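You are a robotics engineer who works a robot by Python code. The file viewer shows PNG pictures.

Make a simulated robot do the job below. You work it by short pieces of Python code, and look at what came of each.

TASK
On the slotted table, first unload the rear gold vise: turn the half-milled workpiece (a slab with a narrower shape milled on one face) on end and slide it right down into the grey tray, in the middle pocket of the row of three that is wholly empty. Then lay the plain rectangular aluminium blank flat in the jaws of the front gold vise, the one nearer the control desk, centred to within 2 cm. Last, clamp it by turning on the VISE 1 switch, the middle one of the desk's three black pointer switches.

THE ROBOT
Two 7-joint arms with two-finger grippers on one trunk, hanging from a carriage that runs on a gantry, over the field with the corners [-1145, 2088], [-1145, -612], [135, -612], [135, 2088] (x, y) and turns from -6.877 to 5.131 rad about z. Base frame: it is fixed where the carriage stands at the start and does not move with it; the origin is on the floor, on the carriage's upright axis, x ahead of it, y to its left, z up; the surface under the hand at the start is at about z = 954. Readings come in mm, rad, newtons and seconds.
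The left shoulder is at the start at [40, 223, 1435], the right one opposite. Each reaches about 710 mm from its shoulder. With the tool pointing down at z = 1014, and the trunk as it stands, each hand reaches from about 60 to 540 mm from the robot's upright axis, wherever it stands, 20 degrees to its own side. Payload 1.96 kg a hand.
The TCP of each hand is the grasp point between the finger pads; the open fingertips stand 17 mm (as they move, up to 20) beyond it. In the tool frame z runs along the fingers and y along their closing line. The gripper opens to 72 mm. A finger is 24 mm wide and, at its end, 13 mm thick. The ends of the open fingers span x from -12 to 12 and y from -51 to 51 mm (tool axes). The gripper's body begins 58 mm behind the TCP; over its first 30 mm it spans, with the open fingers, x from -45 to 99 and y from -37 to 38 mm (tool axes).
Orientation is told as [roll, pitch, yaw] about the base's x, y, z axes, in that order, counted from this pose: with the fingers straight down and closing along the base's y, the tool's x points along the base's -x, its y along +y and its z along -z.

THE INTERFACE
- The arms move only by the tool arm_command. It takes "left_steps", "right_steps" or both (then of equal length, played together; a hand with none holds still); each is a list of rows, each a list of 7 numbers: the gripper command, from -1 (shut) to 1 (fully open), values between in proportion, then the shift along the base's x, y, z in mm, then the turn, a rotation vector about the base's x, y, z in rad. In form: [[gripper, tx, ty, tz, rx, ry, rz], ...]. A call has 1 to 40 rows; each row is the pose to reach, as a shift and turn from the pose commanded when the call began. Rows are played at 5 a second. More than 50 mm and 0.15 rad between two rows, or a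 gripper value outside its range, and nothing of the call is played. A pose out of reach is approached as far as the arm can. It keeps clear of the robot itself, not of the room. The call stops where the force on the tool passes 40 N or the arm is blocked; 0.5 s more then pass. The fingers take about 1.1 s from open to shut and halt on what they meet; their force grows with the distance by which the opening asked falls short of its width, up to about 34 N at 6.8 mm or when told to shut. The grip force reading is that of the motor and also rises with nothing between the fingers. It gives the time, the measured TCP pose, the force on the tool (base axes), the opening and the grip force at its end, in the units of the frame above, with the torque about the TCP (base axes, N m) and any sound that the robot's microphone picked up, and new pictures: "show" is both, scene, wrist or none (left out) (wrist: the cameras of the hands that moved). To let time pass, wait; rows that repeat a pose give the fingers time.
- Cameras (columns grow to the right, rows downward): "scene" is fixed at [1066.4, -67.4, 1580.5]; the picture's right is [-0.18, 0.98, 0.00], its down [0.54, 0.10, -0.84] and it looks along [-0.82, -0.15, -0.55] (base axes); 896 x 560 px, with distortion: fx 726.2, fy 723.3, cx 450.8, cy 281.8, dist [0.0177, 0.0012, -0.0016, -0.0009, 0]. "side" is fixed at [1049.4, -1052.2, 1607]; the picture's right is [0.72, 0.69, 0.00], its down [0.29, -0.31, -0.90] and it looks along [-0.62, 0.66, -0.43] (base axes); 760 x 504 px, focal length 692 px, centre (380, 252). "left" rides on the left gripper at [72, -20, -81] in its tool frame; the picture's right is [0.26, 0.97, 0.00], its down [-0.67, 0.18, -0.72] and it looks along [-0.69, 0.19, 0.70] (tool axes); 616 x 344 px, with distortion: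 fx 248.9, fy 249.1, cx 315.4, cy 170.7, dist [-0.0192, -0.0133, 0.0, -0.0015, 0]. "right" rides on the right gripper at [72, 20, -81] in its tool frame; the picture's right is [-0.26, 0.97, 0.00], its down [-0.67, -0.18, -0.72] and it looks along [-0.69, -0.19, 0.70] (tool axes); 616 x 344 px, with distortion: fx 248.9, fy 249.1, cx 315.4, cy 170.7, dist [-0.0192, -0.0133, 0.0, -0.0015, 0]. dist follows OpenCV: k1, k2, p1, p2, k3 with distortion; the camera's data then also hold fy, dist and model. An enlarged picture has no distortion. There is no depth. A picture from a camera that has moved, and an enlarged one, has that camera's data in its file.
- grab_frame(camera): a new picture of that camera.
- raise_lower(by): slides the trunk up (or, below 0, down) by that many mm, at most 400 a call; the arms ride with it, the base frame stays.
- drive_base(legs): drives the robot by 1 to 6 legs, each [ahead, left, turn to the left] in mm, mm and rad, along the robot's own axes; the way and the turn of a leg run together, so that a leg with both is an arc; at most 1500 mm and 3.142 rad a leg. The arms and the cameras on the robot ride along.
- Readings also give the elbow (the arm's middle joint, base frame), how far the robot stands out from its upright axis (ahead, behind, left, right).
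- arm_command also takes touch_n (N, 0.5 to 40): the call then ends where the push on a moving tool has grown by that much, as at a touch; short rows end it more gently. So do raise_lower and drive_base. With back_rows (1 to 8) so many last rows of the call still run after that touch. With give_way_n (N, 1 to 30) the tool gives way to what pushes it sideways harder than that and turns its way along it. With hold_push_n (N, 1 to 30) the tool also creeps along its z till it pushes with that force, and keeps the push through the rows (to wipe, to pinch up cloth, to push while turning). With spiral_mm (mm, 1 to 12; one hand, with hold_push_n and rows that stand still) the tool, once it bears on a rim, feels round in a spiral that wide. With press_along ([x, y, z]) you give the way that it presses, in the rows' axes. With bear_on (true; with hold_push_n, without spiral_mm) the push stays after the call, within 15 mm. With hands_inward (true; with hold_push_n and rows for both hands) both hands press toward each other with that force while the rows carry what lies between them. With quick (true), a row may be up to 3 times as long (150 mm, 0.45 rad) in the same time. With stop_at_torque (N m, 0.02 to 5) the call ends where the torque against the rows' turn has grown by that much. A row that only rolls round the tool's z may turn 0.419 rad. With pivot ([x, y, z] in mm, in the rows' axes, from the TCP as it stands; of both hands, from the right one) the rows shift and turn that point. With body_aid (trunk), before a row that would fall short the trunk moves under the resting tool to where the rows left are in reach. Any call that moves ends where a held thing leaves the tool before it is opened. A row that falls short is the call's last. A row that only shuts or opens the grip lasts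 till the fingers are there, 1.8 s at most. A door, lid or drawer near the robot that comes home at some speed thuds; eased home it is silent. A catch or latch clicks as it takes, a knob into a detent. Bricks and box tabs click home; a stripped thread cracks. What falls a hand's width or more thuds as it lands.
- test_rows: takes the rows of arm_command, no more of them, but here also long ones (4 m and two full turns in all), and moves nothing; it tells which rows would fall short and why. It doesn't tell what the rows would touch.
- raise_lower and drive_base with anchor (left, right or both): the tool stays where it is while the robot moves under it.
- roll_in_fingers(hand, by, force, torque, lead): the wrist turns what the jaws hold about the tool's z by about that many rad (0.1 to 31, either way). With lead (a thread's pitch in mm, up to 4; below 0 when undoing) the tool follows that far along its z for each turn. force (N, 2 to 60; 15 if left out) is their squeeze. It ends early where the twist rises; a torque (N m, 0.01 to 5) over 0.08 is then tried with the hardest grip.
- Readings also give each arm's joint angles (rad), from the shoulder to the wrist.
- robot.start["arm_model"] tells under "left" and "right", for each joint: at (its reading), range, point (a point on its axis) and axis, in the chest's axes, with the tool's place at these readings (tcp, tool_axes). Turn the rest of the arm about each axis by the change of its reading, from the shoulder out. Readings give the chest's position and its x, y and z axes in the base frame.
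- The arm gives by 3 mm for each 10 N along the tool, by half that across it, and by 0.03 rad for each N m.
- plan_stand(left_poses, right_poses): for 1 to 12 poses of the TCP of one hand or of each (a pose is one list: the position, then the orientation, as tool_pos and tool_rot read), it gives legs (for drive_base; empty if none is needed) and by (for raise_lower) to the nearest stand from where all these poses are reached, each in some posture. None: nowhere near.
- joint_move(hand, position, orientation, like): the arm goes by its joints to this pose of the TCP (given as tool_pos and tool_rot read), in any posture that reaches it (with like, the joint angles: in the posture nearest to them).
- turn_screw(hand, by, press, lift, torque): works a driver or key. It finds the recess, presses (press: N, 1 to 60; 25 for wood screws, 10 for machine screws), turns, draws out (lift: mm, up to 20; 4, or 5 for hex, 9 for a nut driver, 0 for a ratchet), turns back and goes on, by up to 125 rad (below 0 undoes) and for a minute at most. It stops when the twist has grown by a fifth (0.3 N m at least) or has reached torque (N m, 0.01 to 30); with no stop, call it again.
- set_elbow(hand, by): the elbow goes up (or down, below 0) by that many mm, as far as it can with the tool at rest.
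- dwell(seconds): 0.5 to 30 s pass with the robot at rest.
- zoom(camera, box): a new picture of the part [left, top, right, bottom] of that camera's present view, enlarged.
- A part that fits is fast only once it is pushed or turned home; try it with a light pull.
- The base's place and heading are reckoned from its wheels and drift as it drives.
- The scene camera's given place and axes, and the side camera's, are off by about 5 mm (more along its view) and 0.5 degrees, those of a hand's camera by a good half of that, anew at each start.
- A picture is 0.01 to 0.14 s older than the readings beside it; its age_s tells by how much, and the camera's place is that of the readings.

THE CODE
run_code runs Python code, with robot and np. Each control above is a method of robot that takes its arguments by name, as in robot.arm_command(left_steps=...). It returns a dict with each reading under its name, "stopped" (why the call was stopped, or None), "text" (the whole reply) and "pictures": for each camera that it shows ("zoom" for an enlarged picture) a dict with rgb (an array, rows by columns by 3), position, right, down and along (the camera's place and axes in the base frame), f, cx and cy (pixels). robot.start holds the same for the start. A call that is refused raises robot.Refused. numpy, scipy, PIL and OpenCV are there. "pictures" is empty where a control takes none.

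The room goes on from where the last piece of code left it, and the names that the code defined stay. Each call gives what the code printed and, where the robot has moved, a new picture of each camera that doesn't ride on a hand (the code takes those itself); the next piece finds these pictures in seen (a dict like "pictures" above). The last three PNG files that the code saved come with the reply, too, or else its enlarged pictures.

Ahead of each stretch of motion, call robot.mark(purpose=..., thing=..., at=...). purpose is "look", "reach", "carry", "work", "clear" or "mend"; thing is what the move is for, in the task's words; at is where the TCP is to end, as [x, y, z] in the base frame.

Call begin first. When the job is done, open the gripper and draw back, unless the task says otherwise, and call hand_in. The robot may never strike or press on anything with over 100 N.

Request:
begin()

```text
The code runs in /workdir/runs/start0.
time: 0.0
left_tool_pos: [306.6, -56.3, 1289.9]
left_tool_rot: [0.001, 0.0, 0.001]
left_wrist_force: [-0.6, -0.6, 0.8]
left_ft_torque: [-0.01, 0.02, 0.01]
left_finger_gap: 71.9
left_finger_force: 0.1
left_joint angles: [2.396, -0.222, 1.075, 1.689, 0.759, -0.716, 0.44]
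left_elbow: [217.2, 142.0, 1610.3]
right_tool_pos: [269.5, -398.8, 1236.1]
right_tool_rot: [0.001, 0.001, 0.0]
right_wrist_force: [0.4, 0.4, -0.9]
right_ft_torque: [0.02, 0.02, -0.01]
right_finger_gap: 72.1
right_finger_force: 0.0
right_joint angles: [2.686, 0.265, -0.62, 2.206, -0.07, -0.417, -0.635]
right_elbow: [169.2, -305.7, 1645.2]
trunk travel left (down, up): [-758.0, 82.0]
robot x, y, heading: [-0.4, 3.0, -0.002]
stands out: [354.0, 94.0, 284.0, 450.0]
chest position: [0.0, 0.5, 1435.5]
chest axes: [[1.0, 0.0, 0.0], [0.0, 1.0, 0.0], [0.0, 0.0, 1.0]]
at 0 s; pictures: scene, side
```

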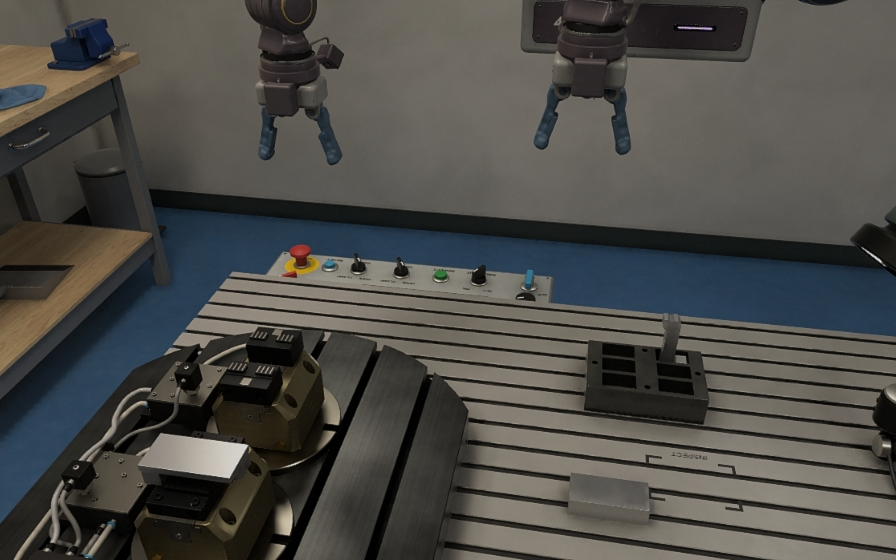

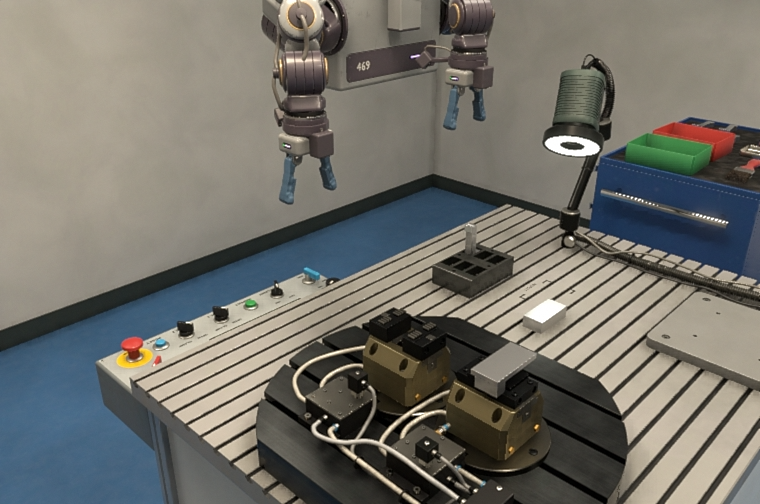

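```python
from PIL import Image
import cv2, json
print(robot.start.keys())
print(robot.start['arm_model'])
for k,v in robot.start['pictures'].items(): print(k,{a:b for a,b in v.items() if a!='rgb'})
Z={}
def zoom(name,cam,box):
    r=robot.zoom(camera=cam,box=box); p=r['pictures']['zoom']; Z[name]=p
    Image.fromarray(p['rgb']).save(name+'.png'); print(name,p['rgb'].shape,{a:b for a,b in p.items() if a!='rgb'}); return p
zoom('s_vise','scene',[110,400,310,560]);zoom('s_tray','scene',[570,300,730,430]);zoom('d_vise','side',[440,320,570,420]);
```

```text
dict_keys(['stopped', 'text', 'time', 'left_tool_pos', 'left_tool_rot', 'left_wrist_force', 'left_ft_torque', 'left_finger_gap', 'left_finger_force', 'left_joint angles', 'left_elbow', 'right_tool_pos', 'right_tool_rot', 'right_wrist_force', 'right_ft_torque', 'right_finger_gap', 'right_finger_force', 'right_joint angles', 'right_elbow', 'trunk travel left (down, up)', 'robot x, y, heading', 'stands out', 'chest position', 'chest axes', 'pictures', 'arm_model'])
{'left': {'at': [2.39634, -0.22253, 1.07547, 1.69018, 0.75974, -0.71576, 0.43982], 'range': [[-1.15192, 2.96706], [-0.40143, 2.56563], [-2.56563, 2.56563], [0.03491, 2.51327], [-1.46608, 1.46608], [-2.00713, 2.00713], [-3.00197, 3.00197]], 'point': [[40.0, 157.9, 0.0], [40.0, 222.7, 0.0], [91.7, 205.4, 56.1], [218.4, 141.4, 173.9], [265.4, -36.0, 80.5], [306.6, -55.4, 28.1], [306.6, -55.4, -26.9]], 'axis': [[0.0, -1.0, 0.0], [-0.7349, 0.0, 0.6782], [-0.6615, 0.2206, -0.7168], [0.7177, 0.4636, -0.5196], [0.6827, -0.3213, 0.6563], [-0.4258, -0.9048, -0.0001], [-0.0001, 0.0, 1.0]], 'slides': [False, False, False, False, False, False, False], 'tcp': [306.6, -55.4, -144.9], 'tool_axes': [[-1.0, 0.0001, -0.0001], [0.0001, 1.0, 0.0], [0.0001, 0.0, -1.0]]}, 'right': {'at':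 [2.68659, 0.26459, -0.61942, 2.2054, -0.06981, -0.41731, -0.63582], 'range': [[-1.15192, 2.96706], [-0.40143, 2.56563], [-2.56563, 2.56563], [0.03491, 2.51327], [-1.46608, 1.46608], [-2.00713, 2.00713], [-3.00197, 3.00197]], 'point': [[40.0, -157.9, 0.0], [40.0, -222.7, 0.0], [73.2, -243.1, 67.8], [169.0, -306.4, 212.2], [247.3, -381.9, 37.4], [269.9, -398.6, -26.0], [269.9, -398.6, -81.0]], 'axis': [[0.0, -1.0, 0.0], [0.8983, 0.0, -0.4394], [0.4241, -0.2616, 0.867], [0.6151, 0.7859, -0.0638], [-0.7356, 0.5429, -0.4053], [-0.5938, -0.8046, 0.0], [0.0, 0.0, -1.0]], 'slides': [False, False, False, False, False, False, False], 'tcp': [269.9, -398.6, -199.0], 'tool_axes': [[-1.0, 0.0, 0.0], [0.0, 1.0, 0.0], [0.0, 0.0, -1.0]]}}
scene {'position': array([1066.4,  -67.4, 1580.5]), 'right': array([-0.1805,  0.9836,  0.    ]), 'down': array([ 0.536 ,  0.0984, -0.8384]), 'along': array([-0.8247, -0.1513, -0.545 ]), 'f': 726.2, 'cx': 450.8, 'cy': 281.8, 'fy': 723.3, 'dist': array([ 0.0177,  0.0012, -0.0016, -0.0009,  0.    ]), 'model': 'radial', 'age_s': 0.098}
right {'position': array([ 196.1, -378.6, 1317.3]), 'right': array([2.621e-01, 9.650e-01, 9.000e-04]), 'down': array([ 0.675 , -0.184 ,  0.7144]), 'along': array([ 0.6896, -0.1867, -0.6997]), 'f': 248.9, 'cx': 315.4, 'cy': 170.7, 'fy': 249.1, 'dist': array([-0.0192, -0.0133,  0.    , -0.0015,  0.    ]), 'model': 'radial', 'age_s': 0.035}
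left {'position': array([ 235.7,  -75.2, 1370.9]), 'right': array([-2.611e-01,  9.653e-01,  2.000e-04]), 'down': array([0.6747, 0.1824, 0.7152]), 'along': array([ 0.6903,  0.1869, -0.6989]), 'f': 248.9, 'cx': 315.4, 'cy': 170.7, 'fy': 249.1, 'dist': array([-0.0192, -0.0133,  0.    , -0.0015,  0.    ]), 'model': 'radial', 'age_s': 0.05}
side {'position': array([ 1049.4, -1052.2,  1607. ]), 'right': array([0.7244, 0.6894, 0.    ]), 'down': array([ 0.2943, -0.3093, -0.9043]), 'along': array([-0.6234,  0.655 , -0.427 ]), 'f': 692.4, 'cx': 380.0, 'cy': 252.0, 'age_s': 0.123}
s_vise (563, 896, 3) {'position': array([1066.4,  -67.4, 1580.5]), 'right': array([-0.1805,  0.9836,  0.    ]), 'down': array([ 0.536 ,  0.0984, -0.8384]), 'along': array([-0.8247, -0.1513, -0.545 ]), 'f': 2549.5, 'cx': 1289.3, 'cy': -415.9, 'age_s': 0.098}
s_tray (563, 896, 3) {'position': array([1066.4,  -67.4, 1580.5]), 'right': array([-0.1805,  0.9836,  0.    ]), 'down': array([ 0.536 ,  0.0984, -0.8384]), 'along': array([-0.8247, -0.1513, -0.545 ]), 'f': 3133.3, 'cx': -410.7, 'cy': -78.9, 'age_s': 0.098}
d_vise (504, 760, 3) {'position': array([ 1049.4, -1052.2,  1607. ]), 'right': array([0.7244, 0.6894, 0.    ]), 'down': array([ 0.2943, -0.3093, -0.9043]), 'along': array([-0.6234,  0.655 , -0.427 ]), 'f': 3489.5, 'cx': -250.0, 'cy': -342.7, 'age_s': 0.123}
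at 0 s; pictures: s_vise.png, s_tray.png, d_vise.png
```

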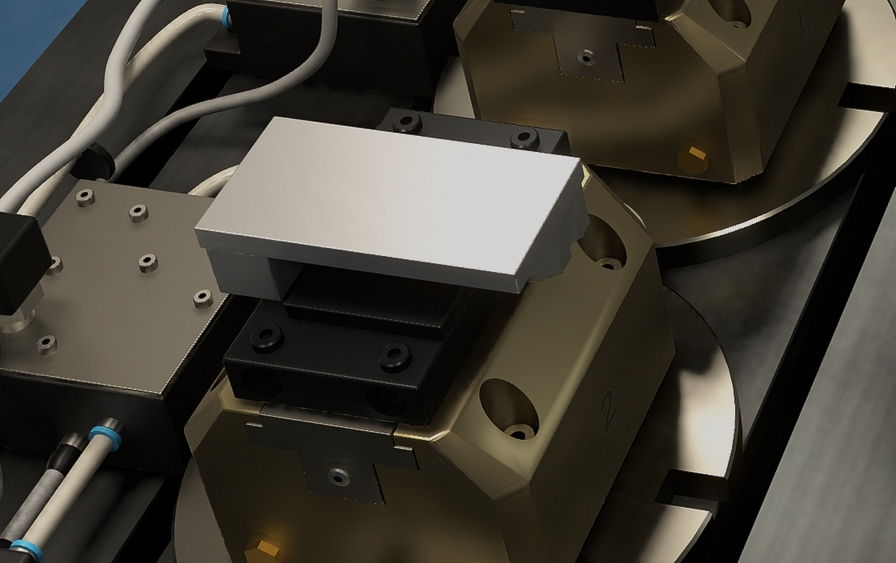

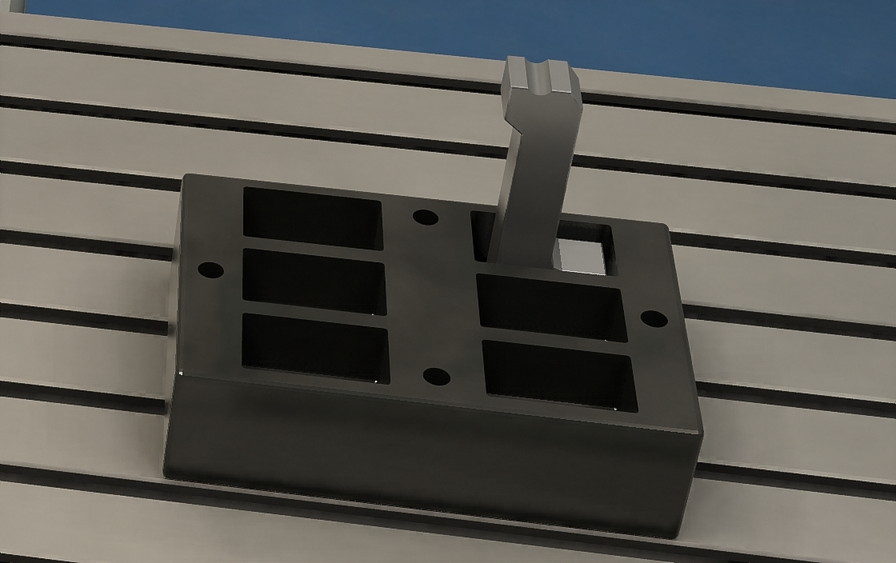

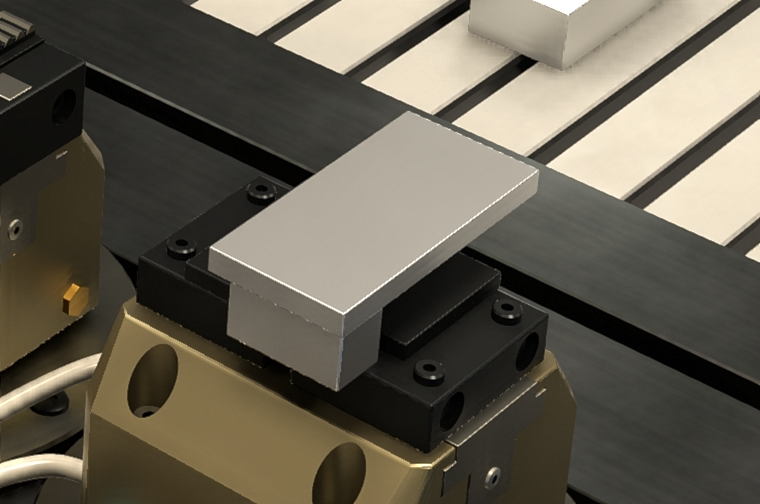

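```python
zoom('d_tray','side',[415,215,535,305]);zoom('s_v1','scene',[200,310,350,430]);zoom('d_v1','side',[345,295,465,385]);
```

```text
d_tray (504, 760, 3) {'position': array([ 1049.4, -1052.2,  1607. ]), 'right': array([0.7244, 0.6894, 0.    ]), 'down': array([ 0.2943, -0.3093, -0.9043]), 'along': array([-0.6234,  0.655 , -0.427 ]), 'f': 3877.2, 'cx': -152.0, 'cy': 207.2, 'age_s': 0.123}
s_v1 (563, 896, 3) {'position': array([1066.4,  -67.4, 1580.5]), 'right': array([-0.1805,  0.9836,  0.    ]), 'down': array([ 0.536 ,  0.0984, -0.8384]), 'along': array([-0.8247, -0.1513, -0.545 ]), 'f': 3393.7, 'cx': 1267.6, 'cy': -132.3, 'age_s': 0.098}
d_v1 (504, 760, 3) {'position': array([ 1049.4, -1052.2,  1607. ]), 'right': array([0.7244, 0.6894, 0.    ]), 'down': array([ 0.2943, -0.3093, -0.9043]), 'along': array([-0.6234,  0.655 , -0.427 ]), 'f': 3877.2, 'cx': 240.0, 'cy': -240.8, 'age_s': 0.123}
at 0 s; pictures: d_tray.png, s_v1.png, d_v1.png
```

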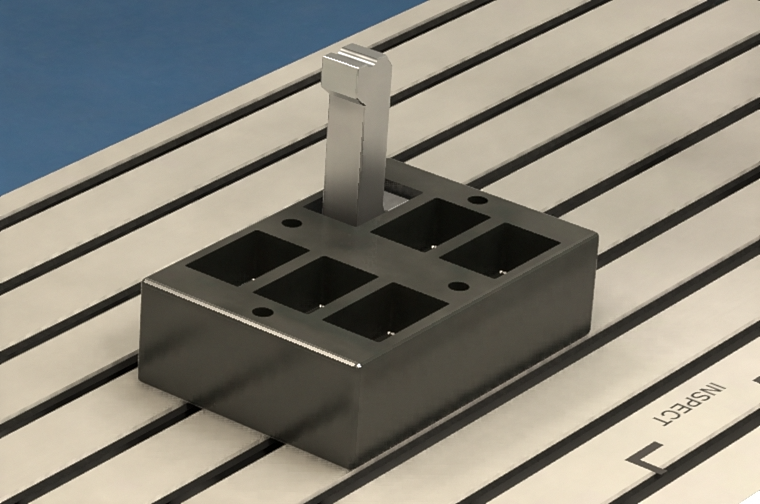

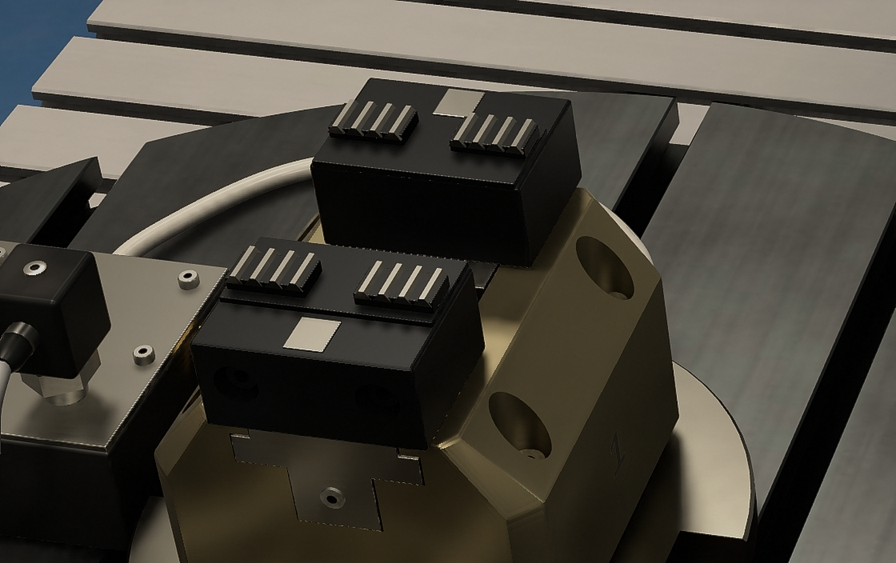

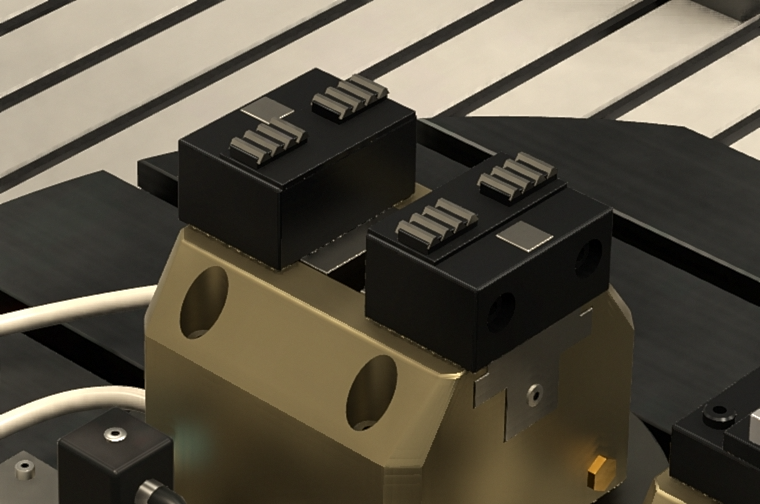

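```python
zoom('d_blank','side',[495,280,595,345]);zoom('s_blank','scene',[545,455,675,540]);zoom('s_desk','scene',[320,240,500,310]);
```

```text
d_blank (504, 760, 3) {'position': array([ 1049.4, -1052.2,  1607. ]), 'right': array([0.7244, 0.6894, 0.    ]), 'down': array([ 0.2943, -0.3093, -0.9043]), 'along': array([-0.6234,  0.655 , -0.427 ]), 'f': 5262.0, 'cx': -874.0, 'cy': -207.8, 'age_s': 0.123}
s_blank (563, 896, 3) {'position': array([1066.4,  -67.4, 1580.5]), 'right': array([-0.1805,  0.9836,  0.    ]), 'down': array([ 0.536 ,  0.0984, -0.8384]), 'along': array([-0.8247, -0.1513, -0.545 ]), 'f': 4797.0, 'cx': -602.8, 'cy': -1148.2, 'age_s': 0.098}
s_desk (563, 896, 3) {'position': array([1066.4,  -67.4, 1580.5]), 'right': array([-0.1805,  0.9836,  0.    ]), 'down': array([ 0.536 ,  0.0984, -0.8384]), 'along': array([-0.8247, -0.1513, -0.545 ]), 'f': 3617.0, 'cx': 650.9, 'cy': 315.4, 'age_s': 0.098}
at 0 s; pictures: d_blank.png, s_blank.png, s_desk.png
```

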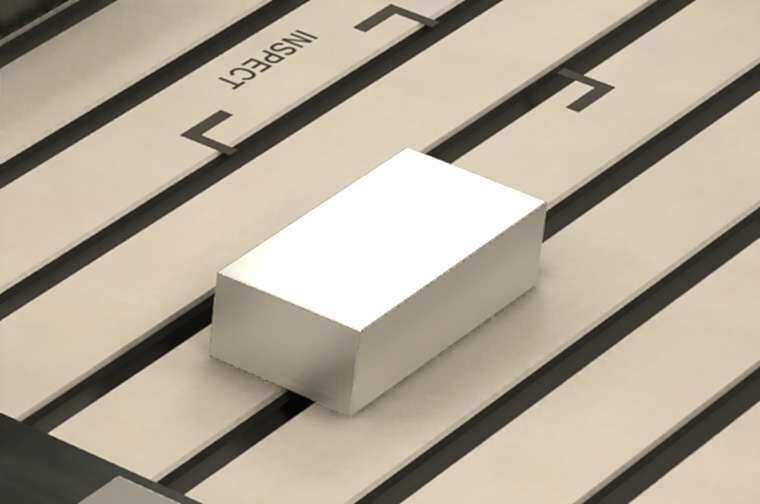

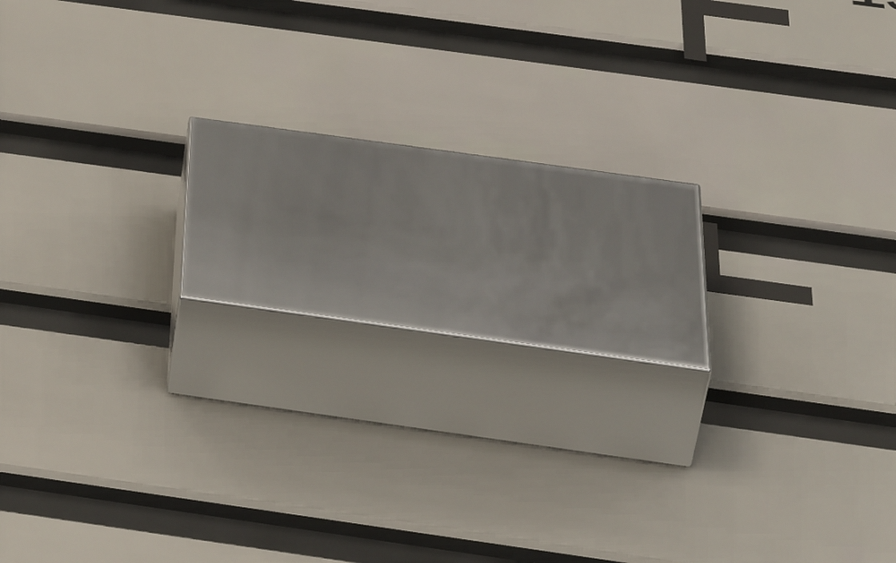

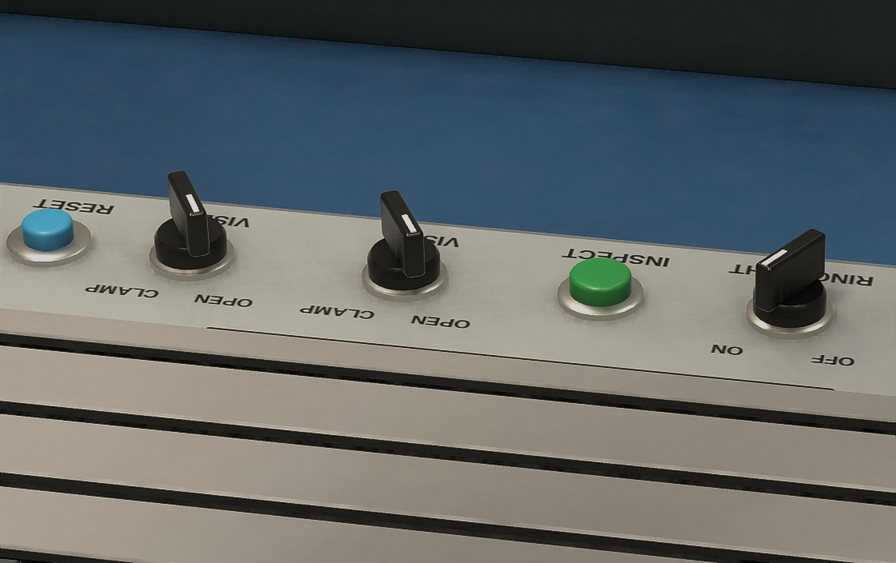

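```python
zoom('d_desk','side',[160,270,310,360]);
for c in ['left','right']:
    p=robot.grab_frame(camera=c)['pictures'][c]; Z[c+'0']=p
    Image.fromarray(p['rgb']).resize((1232,688),Image.LANCZOS).save(c+'0.png')
```

```text
d_desk (504, 760, 3) {'position': array([ 1049.4, -1052.2,  1607. ]), 'right': array([0.7244, 0.6894, 0.    ]), 'down': array([ 0.2943, -0.3093, -0.9043]), 'along': array([-0.6234,  0.655 , -0.427 ]), 'f': 3508.0, 'cx': 1114.7, 'cy': -67.2, 'age_s': 0.123}
at 0 s; pictures: d_desk.png, left0.png, right0.png
```

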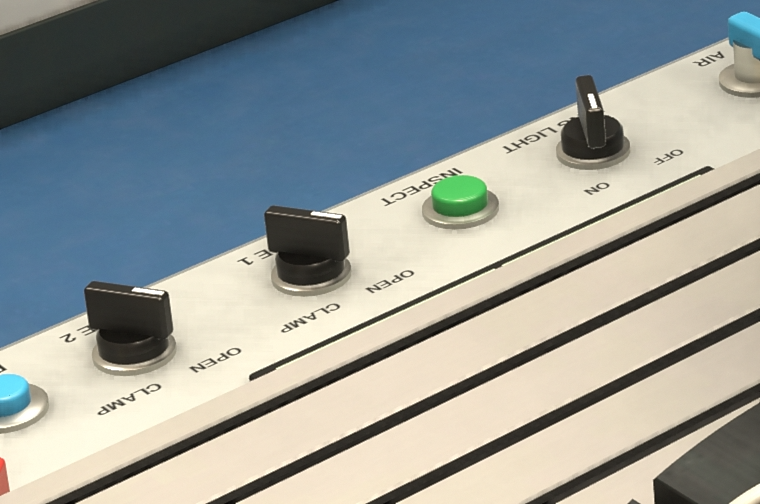

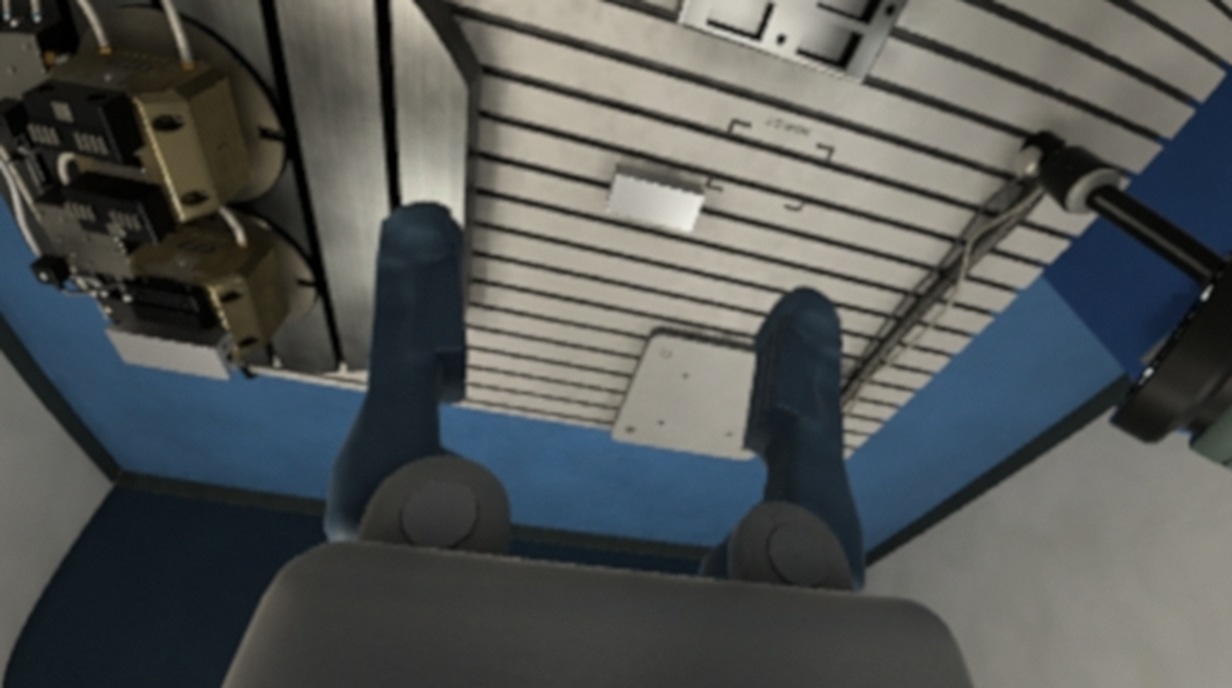

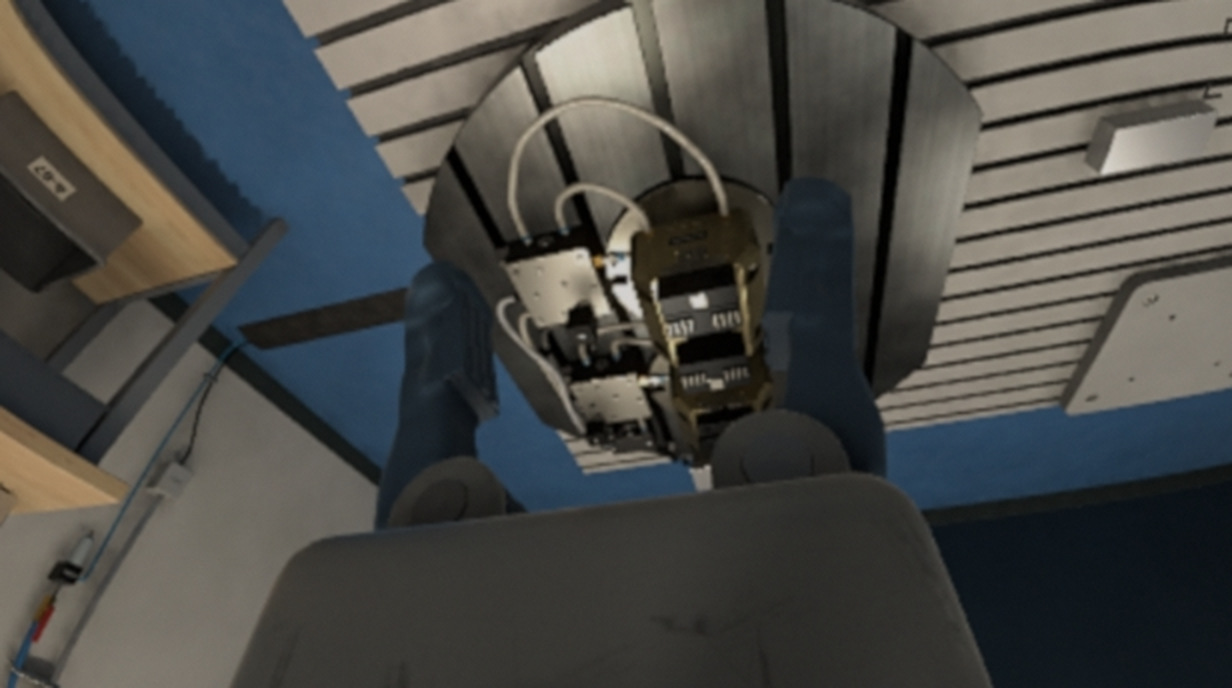

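```python
np.set_printoptions(precision=2,suppress=True,linewidth=150)
def ray(p,uv):
    u,v=uv
    fy=p.get('fy',p['f'])
    if 'dist' in p and p['dist'] is not None:
        K=np.array([[p['f'],0,p['cx']],[0,fy,p['cy']],[0,0,1.]])
        x,y=cv2.undistortPoints(np.array([[[u,v]]],float),K,np.array(p['dist'],float))[0,0]
    else: x,y=(u-p['cx'])/p['f'],(v-p['cy'])/fy
    d=x*np.array(p['right'])+y*np.array(p['down'])+np.array(p['along'])
    return np.array(p['position'],float),d/np.linalg.norm(d)
def proj(p,X):
    X=np.atleast_2d(X)-np.array(p['position']);R=np.array([p['right'],p['down'],p['along']])
    c=X@R.T;fy=p.get('fy',p['f'])
    K=np.array([[p['f'],0,p['cx']],[0,fy,p['cy']],[0,0,1.]])
    d=np.array(p['dist'],float) if p.get('dist') is not None else np.zeros(5)
    return cv2.projectPoints(c.reshape(-1,1,3),np.zeros(3),np.zeros(3),K,d)[0].reshape(-1,2)
def tri(*obs):
    A=np.zeros((3,3));b=np.zeros(3);rs=[ray(p,uv) for p,uv in obs]
    for o,d in rs:
        M=np.eye(3)-np.outer(d,d);A+=M;b+=M@o
    X=np.linalg.solve(A,b)
    return X,[np.linalg.norm(np.cross(X-o,d)) for o,d in rs]
def onz(p,uv,z):
    o,d=ray(p,uv);return o+d*(z-o[2])/d[2]
C={
'wp':('s_vise','d_vise',[((275,117),(209,247)),((581,158),(408,111)),((515,275),(539,171)),((195,229),(344,314)),((199,246),(343,336)),((519,293),(537,191)),((219,292),(337,391)),((266,335),(429,369)),((395,354),(507,308)),((406,120),(181,246)),((524,136),(261,188)),((339,477),(493,478))]),
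'tray':('s_tray','d_tray',[((183,173),(141,279)),((668,223),(392,157)),((703,433),(600,233)),((178,374),(359,367)),((163,476),(351,469)),((678,539),(590,331)),((211,270),(262,312)),((425,217),(292,223)),((654,319),(477,200)),((436,376),(458,286)),((243,248),(254,292)),((385,263),(323,256)),((387,316),(378,276)),((242,300),(308,313))]),
'blank':('s_blank','d_blank',[((190,117),(218,273)),((700,184),(408,148)),((710,371),(546,202)),((181,297),(360,331)),((168,392),(351,415)),((691,466),(537,283))]),
'v1':('s_v1','d_v1',[((371,78),(178,141)),((570,99),(316,68)),((517,186),(416,112)),((311,162),(280,188)),((261,237),(367,229)),((470,262),(503,151)),((413,371),(612,209)),((192,344),(477,291)),((333,497),(535,395)),((459,102),(268,110)),((312,334),(525,236))]),
'desk':('s_desk','d_desk',[((408,223),(326,214)),((192,205),(148,291)),((774,259),(593,100)),((600,269),(459,187)),((404,277),(311,273))])}
P={}
for k,(a,b,l) in C.items():
    print(k);P[k]=[]
    for u,v in l:
        X,e=tri((Z[a],u),(Z[b],v));P[k].append(X);print(X,np.round(e,1))
```

```text
wp
[ 621.04 -428.56 1083.8 ] [2.5 2.5]
[ 621.94 -339.93 1084.83] [2. 2.]
[ 663.16 -339.8  1084.58] [1.6 1.6]
[ 662.44 -428.18 1083.84] [2.1 2.1]
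[ 662.78 -428.48 1077.63] [1.9 1.9]
[ 663.29 -339.76 1078.2 ] [1.7 1.7]
[ 662.04 -427.66 1059.75] [2. 2.]
[ 675.14 -406.5  1062.16] [1.8 1.8]
[ 675.33 -370.71 1062.53] [1.6 1.6]
[ 596.78 -407.06 1062.11] [2.1 2.1]
[ 597.11 -371.13 1063.05] [2.3 2.3]
[ 686.58 -388.66 1023.96] [1.4 1.4]
tray
[224.98 -23.09 953.12] [3.4 3.4]
[228.72 129.74 955.66] [2.2 2.2]
[328.   129.87 954.73] [2. 2.]
[326.35 -22.22 952.73] [2.6 2.6]
[325.9  -22.57 910.62] [2.4 2.4]
[327.04 130.79 911.42] [2.1 2.1]
[275.01 -13.28 953.45] [3. 3.]
[237.08  53.79 954.54] [2.9 2.9]
[276.73 120.96 954.79] [2.5 2.5]
[315.44  53.96 954.43] [2.5 2.5]
[263.48  -3.57 954.4 ] [2.8 2.8]
[262.17  40.62 953.55] [2.7 2.7]
[288.44  40.45 953.86] [2.8 2.8]
[289.07  -3.64 954.35] [3. 3.]
blank
[461.48 -35.85 933.03] [1.6 1.6]
[462.53  51.72 934.28] [1.2 1.2]
[503.07  51.65 934.08] [1.2 1.2]
[502.2  -35.61 933.12] [1.5 1.5]
[502.45 -35.7  909.1 ] [1.4 1.4]
[503.29  51.98 910.1 ] [1.1 1.1]
v1
[ 423.43 -416.21 1069.15] [3.7 3.7]
[ 424.29 -362.81 1070.03] [3.4 3.4]
[ 460.92 -362.68 1070.83] [3.4 3.4]
[ 460.43 -415.96 1070.34] [3.4 3.4]
[ 490.37 -415.36 1070.71] [3.2 3.2]
[ 491.36 -362.59 1071.53] [3.1 3.1]
[ 527.87 -362.08 1069.26] [2.8 2.8]
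[ 527.61 -415.58 1068.96] [3. 3.]
[ 526.24 -389.13 1024.28] [2.7 2.7]
[ 431.13 -389.39 1070.64] [3.5 3.5]
[ 521.06 -389.14 1070.33] [2.9 2.9]
desk
[ -52.05 -364.06  878.67] [5.8 5.8]
[ -52.89 -447.92  877.46] [6.4 6.4]
[ -50.   -225.64  879.54] [5.6 5.6]
[ -59.88 -292.84  860.4 ] [4.8 4.8]
[ -60.74 -368.82  848.89] [5.9 5.9]
at 0 s; pictures: none, as the robot has not moved
```

```python
zoom('s_lh','scene',[500,30,680,170]);zoom('s_rh','scene',[220,40,380,175]);zoom('d_rh','side',[250,100,370,215]);
```

```text
s_lh (563, 896, 3) {'position': array([1066.4,  -67.4, 1580.5]), 'right': array([-0.18,  0.98,  0.  ]), 'down': array([ 0.54,  0.1 , -0.84]), 'along': array([-0.82, -0.15, -0.55]), 'f': 2921.6, 'cx': -111.1, 'cy': 1013.2, 'age_s': 0.098}
s_rh (563, 896, 3) {'position': array([1066.4,  -67.4, 1580.5]), 'right': array([-0.18,  0.98,  0.  ]), 'down': array([ 0.54,  0.1 , -0.84]), 'along': array([-0.82, -0.15, -0.55]), 'f': 3027.4, 'cx': 1074.2, 'cy': 1008.1, 'age_s': 0.098}
d_rh (504, 760, 3) {'position': array([ 1049.4, -1052.2,  1607. ]), 'right': array([0.72, 0.69, 0.  ]), 'down': array([ 0.29, -0.31, -0.9 ]), 'along': array([-0.62,  0.66, -0.43]), 'f': 3034.4, 'cx': 686.8, 'cy': 666.2, 'age_s': 0.123}
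at 0 s; pictures: s_lh.png, s_rh.png, d_rh.png
```

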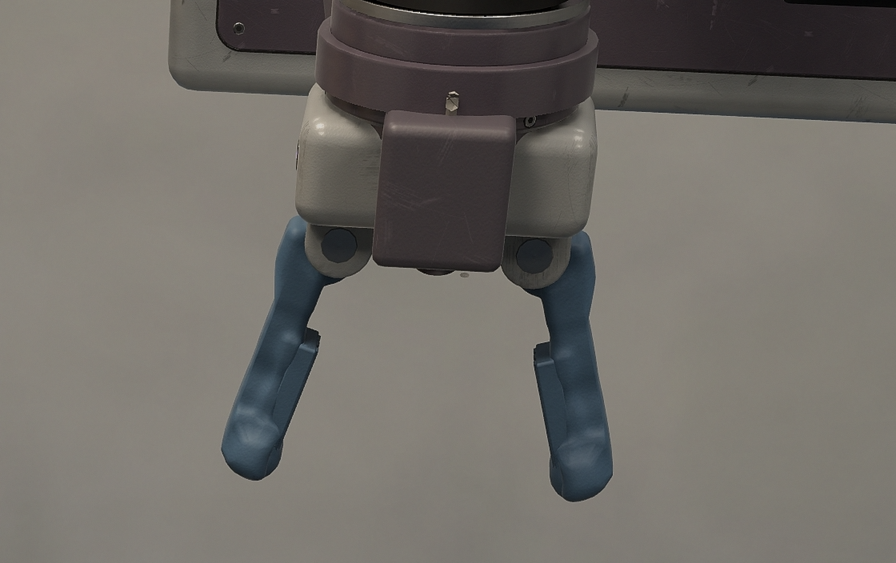

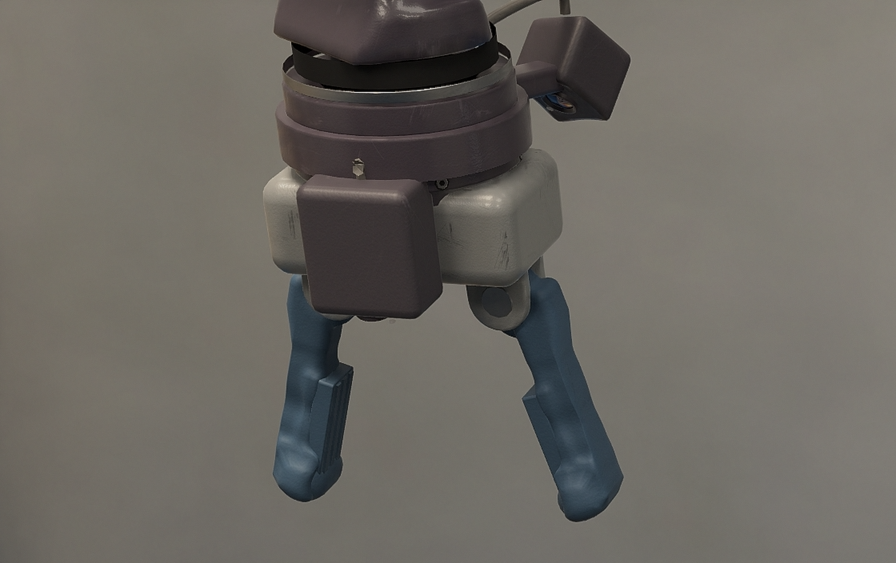

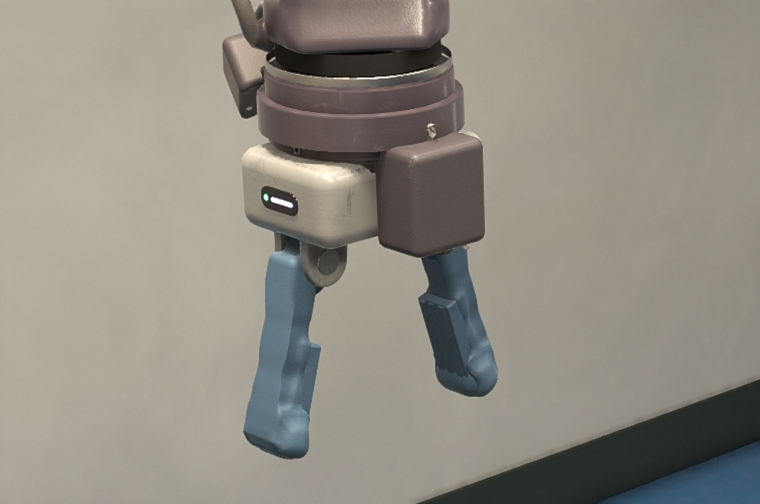

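```python
zoom('d_lh','side',[405,40,525,140]);zoom('s_wpend','scene',[200,430,280,500]);zoom('s_jaw1','scene',[215,320,315,405]);
```

```text
d_lh (504, 760, 3) {'position': array([ 1049.4, -1052.2,  1607. ]), 'right': array([0.72, 0.69, 0.  ]), 'down': array([ 0.29, -0.31, -0.9 ]), 'along': array([-0.62,  0.66, -0.43]), 'f': 3489.5, 'cx': -48.4, 'cy': 1068.5, 'age_s': 0.123}
s_wpend (563, 896, 3) {'position': array([1066.4,  -67.4, 1580.5]), 'right': array([-0.18,  0.98,  0.  ]), 'down': array([ 0.54,  0.1 , -0.84]), 'along': array([-0.82, -0.15, -0.55]), 'f': 5819.9, 'cx': 2132.4, 'cy': -1190.7, 'age_s': 0.098}
s_jaw1 (563, 896, 3) {'position': array([1066.4,  -67.4, 1580.5]), 'right': array([-0.18,  0.98,  0.  ]), 'down': array([ 0.54,  0.1 , -0.84]), 'along': array([-0.82, -0.15, -0.55]), 'f': 4797.0, 'cx': 1672.8, 'cy': -253.6, 'age_s': 0.098}
at 0 s; pictures: d_lh.png, s_wpend.png, s_jaw1.png
```

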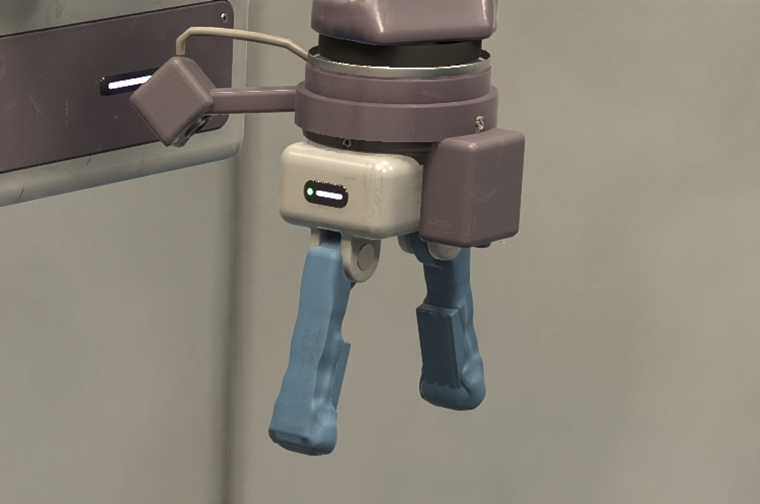

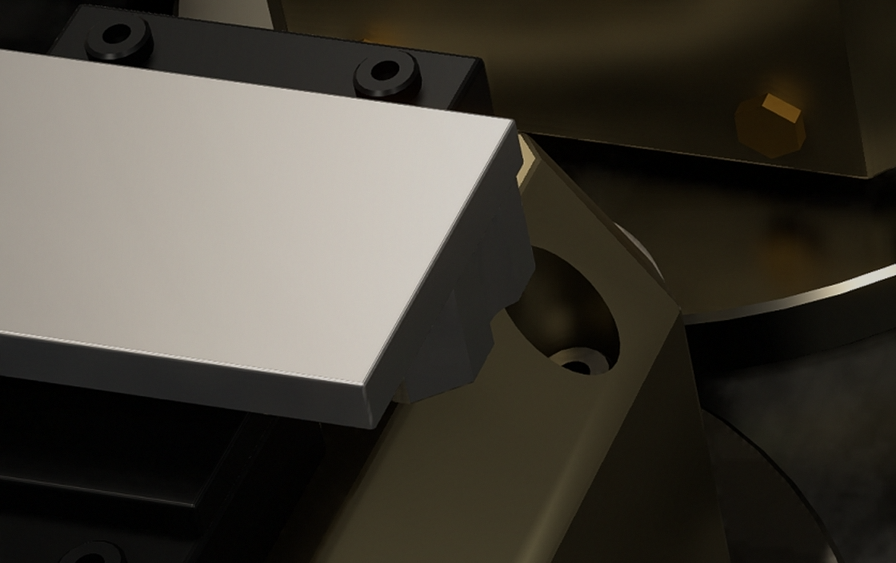

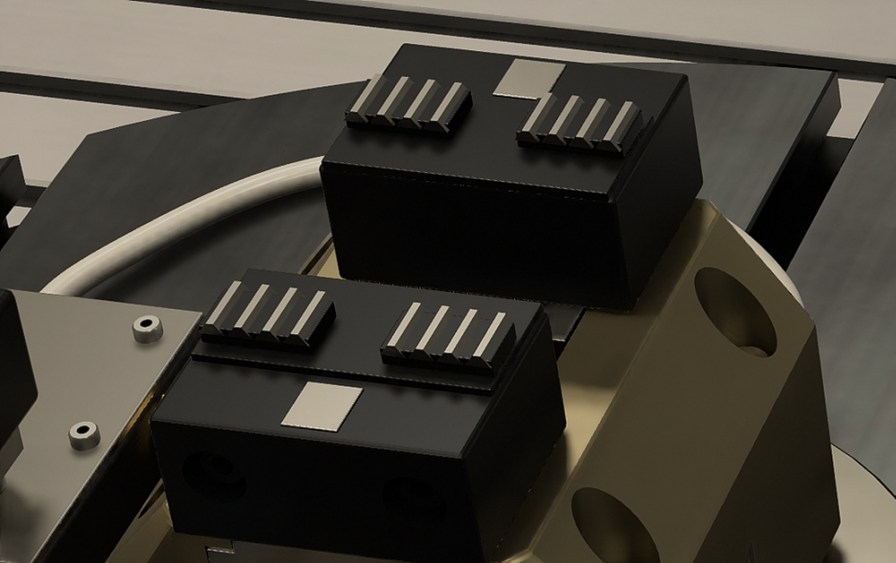

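```python
zoom('l_blank','left',[280,0,470,130]);zoom('l_vise','left',[0,20,180,200]);zoom('r_vise','right',[290,110,420,220]);
```

```text
l_blank (346, 616, 3) {'position': array([ 235.7,  -75.2, 1370.9]), 'right': array([-0.26,  0.97,  0.  ]), 'down': array([0.67, 0.18, 0.72]), 'along': array([ 0.69,  0.19, -0.7 ]), 'f': 637.5, 'cx': 148.9, 'cy': 450.4, 'age_s': 0.05}
l_vise (346, 616, 3) {'position': array([ 235.7,  -75.2, 1370.9]), 'right': array([-0.26,  0.97,  0.  ]), 'down': array([0.67, 0.18, 0.72]), 'along': array([ 0.69,  0.19, -0.7 ]), 'f': 416.9, 'cx': 728.0, 'cy': 293.1, 'age_s': 0.05}
r_vise (346, 616, 3) {'position': array([ 196.1, -378.6, 1317.3]), 'right': array([0.26, 0.96, 0.  ]), 'down': array([ 0.68, -0.18,  0.71]), 'along': array([ 0.69, -0.19, -0.7 ]), 'f': 779.9, 'cx': 182.7, 'cy': 191.1, 'age_s': 0.035}
at 0 s; pictures: l_blank.png, l_vise.png, r_vise.png
```

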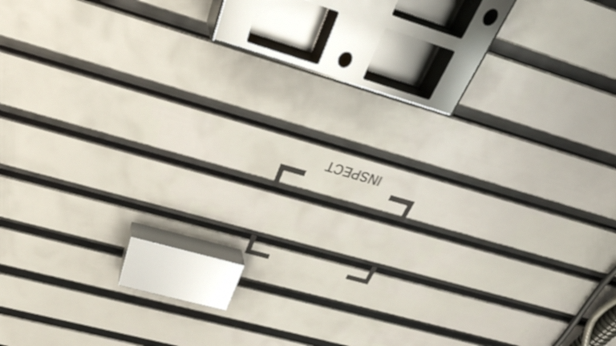

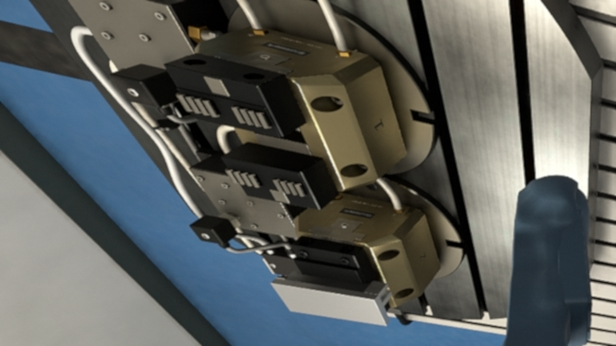

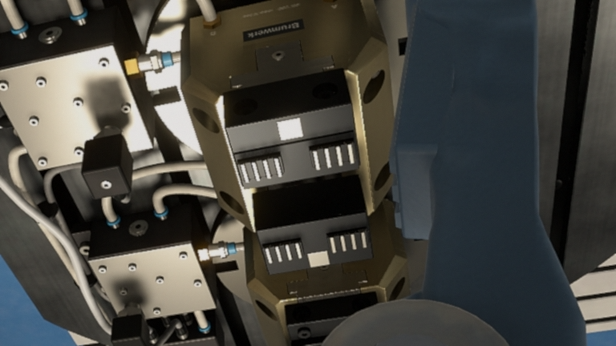

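```python
from scipy.optimize import least_squares
from scipy.spatial.transform import Rotation as Rot, Slerp
R0=np.diag([-1.,1,-1])
def Rtool(rpy): return Rot.from_euler('xyz',rpy).as_matrix()@R0
def rpy_of(R): return Rot.from_matrix(R@R0.T).as_euler('xyz')
S=robot.start
HP={'L0':(np.array(S['left_tool_pos']),Rtool(S['left_tool_rot'])),'R0':(np.array(S['right_tool_pos']),Rtool(S['right_tool_rot']))}
OBS=[] # (point name, picture name, uv, sigma px)
for k,(a,b,l) in C.items():
    for i,(u,v) in enumerate(l):
        OBS+= [(f'{k}{i}',a,u,1.5),(f'{k}{i}',b,v,1.5)]
OBS+=[('blank0','l_blank',(131,236),1),('blank1','l_blank',(244,265),1),('blank2','l_blank',(226,310),1),('blank3','l_blank',(119,284),1),('tray9','l_blank',(345.5,59),.7),('tray8','l_blank',(490,17),.7),
('wp0','l_vise',(271,283),1),('wp1','l_vise',(376,299),1),('wp2','l_vise',(386,325),1),('wp3','l_vise',(289,310),1),('v19','l_vise',(216,86),1),
('v19','r_vise',(290,129),.7),('v110','r_vise',(318,259),1.5)]
GOBS=[('pm','L0','s_lh',(339,245)),('pp','L0','s_lh',(533,256)),('nip','L0','s_lh',(453,100)),('pp','R0','s_rh',(497,302)),('nip','R0','s_rh',(359,168)),('sp','L0','s_lh',(530,121)),('sp','R0','s_rh',(442,184)),
('pm','R0','d_rh',(329,263)),('nip','R0','d_rh',(432,130)),('led','R0','d_rh',(266,197)),('pm','L0','d_lh',(366,256)),('nip','L0','d_lh',(480,123)),('led','L0','d_lh',(310,191))]
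CAMS=['s','d','l','r']
def corr(p,c,dc):
    q=dict(p);R=np.array([p['right'],p['down'],p['along']]).T
    R2=R@Rot.from_rotvec(dc[3:]).as_matrix()
    q['position']=np.array(p['position'])+R@dc[:3];q['right'],q['down'],q['along']=R2.T
    return q
def gl(g): return {'pm':np.array([g[0],-g[1],g[2]]),'pp':np.array([g[0],g[1],g[2]]),'nip':np.array([g[3],0,g[4]]),'led':g[5:8],'sp':g[8:11]}
names=sorted({o[0] for o in OBS})
X0=np.array([tri(*[(Z[o[1]],o[2]) for o in OBS if o[0]==n])[0] for n in names])
def pj(p,X):
    c=np.array([p['right'],p['down'],p['along']])@(X-p['position']);return np.array([p['cx']+p['f']*c[0]/c[2],p['cy']+p['f']*c[1]/c[2]])
def res(x):
    dc={c:x[6*i:6*i+6] for i,c in enumerate(CAMS)};G=gl(x[24:35]);X=dict(zip(names,x[35:].reshape(-1,3)))
    r=[];Q={}
    def q(n):
        if n not in Q:Q[n]=corr(Z[n],n[0],dc[n[0]])
        return Q[n]
    for n,pn,uv,s in OBS: r+=list((pj(q(pn),X[n])-uv)/s)
    for n,h,pn,uv in GOBS: r+=list((pj(q(pn),HP[h][0]+HP[h][1]@G[n])-uv)/2.5)
    for c in CAMS:
        k=1 if c in 'sd' else .55
        r+=list(dc[c][:3]/(k*np.array([3.5,3.5,6])))+list(dc[c][3:]/(k*0.006))
    for grp in (['wp0','wp1','wp2','wp3'],['tray6','tray7','tray8','tray9'],['blank0','blank1','blank2','blank3'],['blank4','blank5','tray4','tray5'],['wp11','v18']):
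        z=np.array([X[n][2] for n in grp]);r+=list((z-z.mean())/.4)
    r.append((x[24]+10)/5); r.append((x[32]+20)/10)
    return np.array(r)
x0=np.r_[np.zeros(24),[-10,24,-52,-33,-95,5,-37,-72,-20,20,-88],X0.ravel()]
sol=least_squares(res,x0,x_scale='jac',loss='soft_l1');x=sol.x
DC={c:x[6*i:6*i+6] for i,c in enumerate(CAMS)};G=gl(x[24:35]);X=dict(zip(names,x[35:].reshape(-1,3)))
print(sol.cost,len(sol.fun))
for c in CAMS: print(c,DC[c][:3],np.degrees(DC[c][3:]))
print(G)
cov=np.linalg.inv(sol.jac.T@sol.jac);sd=np.sqrt(np.diag(cov))[35:].reshape(-1,3)
for n,s in zip(names,sd): print(n,X[n],s)
def Q(n): return corr(Z[n],n[0],DC[n[0]])
```

```text
16.009344525464815 288
s [ 2.29 -0.74 -5.83] [0.17 0.12 0.3 ]
d [-2.89  2.47  2.74] [-0.16 -0.05 -0.23]
l [-0.87 -3.76 -1.03] [ 0.17 -0.13 -0.03]
r [ 1.73  3.75 -0.05] [-0.11  0.12 -0.01]
{'pm': array([ -9.  , -24.82, -49.78]), 'pp': array([ -9.  ,  24.82, -49.78]), 'nip': array([-35.38,   0.  , -95.46]), 'led': array([  5.8 , -38.67, -72.49]), 'sp': array([-25.56,  19.33, -88.6 ])}
blank0 [454.   -31.92 924.75] [2.76 0.69 2.95]
blank1 [454.26  57.53 924.87] [2.81 0.8  2.97]
blank2 [495.55  57.29 924.81] [2.79 0.8  2.96]
blank3 [495.25 -31.79 924.81] [2.75 0.7  2.93]
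blank4 [495.74 -32.03 900.76] [2.77 0.72 2.99]
blank5 [495.97  57.44 900.76] [2.81 0.83 3.01]
desk0 [ -64.02 -362.9   871.08] [3.44 1.2  3.53]
desk1 [ -64.19 -447.67  870.49] [3.45 1.21 3.54]
desk2 [ -63.2  -222.71  870.77] [3.47 1.25 3.58]
desk3 [ -72.41 -290.77  852.26] [3.52 1.25 3.7 ]
desk4 [ -72.64 -367.75  841.07] [3.51 1.24 3.58]
tray0 [213.74 -17.75 944.1 ] [2.99 0.96 3.21]
tray1 [215.93 138.44 945.24] [3.15 1.26 3.33]
tray10 [252.61   1.99 945.32] [2.95 0.94 3.17]
tray11 [250.85  47.12 944.  ] [3.   1.02 3.2 ]
tray12 [277.54  46.84 944.3 ] [2.97 0.98 3.18]
tray13 [278.6    1.82 945.26] [2.93 0.91 3.16]
tray2 [316.81 138.2  944.31] [3.02 1.13 3.19]
tray3 [316.61 -17.31 943.97] [2.88 0.84 3.1 ]
tray4 [316.02 -17.65 901.01] [2.98 0.89 3.05]
tray5 [316.37 138.77 900.78] [3.06 1.14 3.06]
tray6 [264.51  -8.   944.56] [2.9  0.88 3.14]
tray7 [225.09  60.76 944.65] [3.   1.04 3.16]
tray8 [264.91 129.16 944.51] [2.91 1.04 3.16]
tray9 [304.72  60.59 944.67] [2.83 0.87 3.12]
v10 [ 417.59 -417.32 1065.29] [2.59 0.64 2.82]
v11 [ 418.04 -363.38 1065.71] [2.59 0.61 2.83]
v110 [ 516.08 -390.57 1066.57] [2.58 0.67 2.73]
v12 [ 455.1  -363.46 1066.61] [2.58 0.62 2.8 ]
v13 [ 455.   -417.26 1066.62] [2.58 0.66 2.8 ]
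v14 [ 485.25 -416.82 1067.08] [2.57 0.67 2.77]
v15 [ 485.86 -363.53 1067.42] [2.57 0.64 2.78]
v16 [ 522.76 -363.21 1065.24] [2.57 0.67 2.76]
v17 [ 522.88 -417.25 1065.45] [2.57 0.71 2.75]
v18 [ 521.53 -390.52 1020.38] [2.61 0.71 2.75]
v19 [ 425.19 -390.28 1066.62] [2.53 0.61 2.8 ]
wp0 [ 617.32 -430.8  1080.84] [2.57 0.84 2.69]
wp1 [ 617.51 -341.22 1080.8 ] [2.57 0.8  2.7 ]
wp10 [ 592.79 -372.73 1059.31] [2.58 0.78 2.73]
wp11 [ 683.34 -390.81 1020.5 ] [2.6  0.91 2.72]
wp2 [ 659.18 -341.52 1080.82] [2.57 0.84 2.69]
wp3 [ 658.91 -430.84 1080.92] [2.57 0.88 2.69]
wp4 [ 659.37 -431.01 1074.75] [2.58 0.89 2.69]
wp5 [ 659.36 -341.39 1074.38] [2.58 0.85 2.7 ]
wp6 [ 658.69 -430.16 1056.81] [2.59 0.89 2.7 ]
wp7 [ 671.77 -408.87 1059.04] [2.59 0.9  2.69]
wp8 [ 671.76 -372.72 1059.03] [2.59 0.88 2.7 ]
wp9 [ 592.73 -408.98 1058.69] [2.59 0.81 2.75]
at 0 s; pictures: none, as the robot has not moved
```

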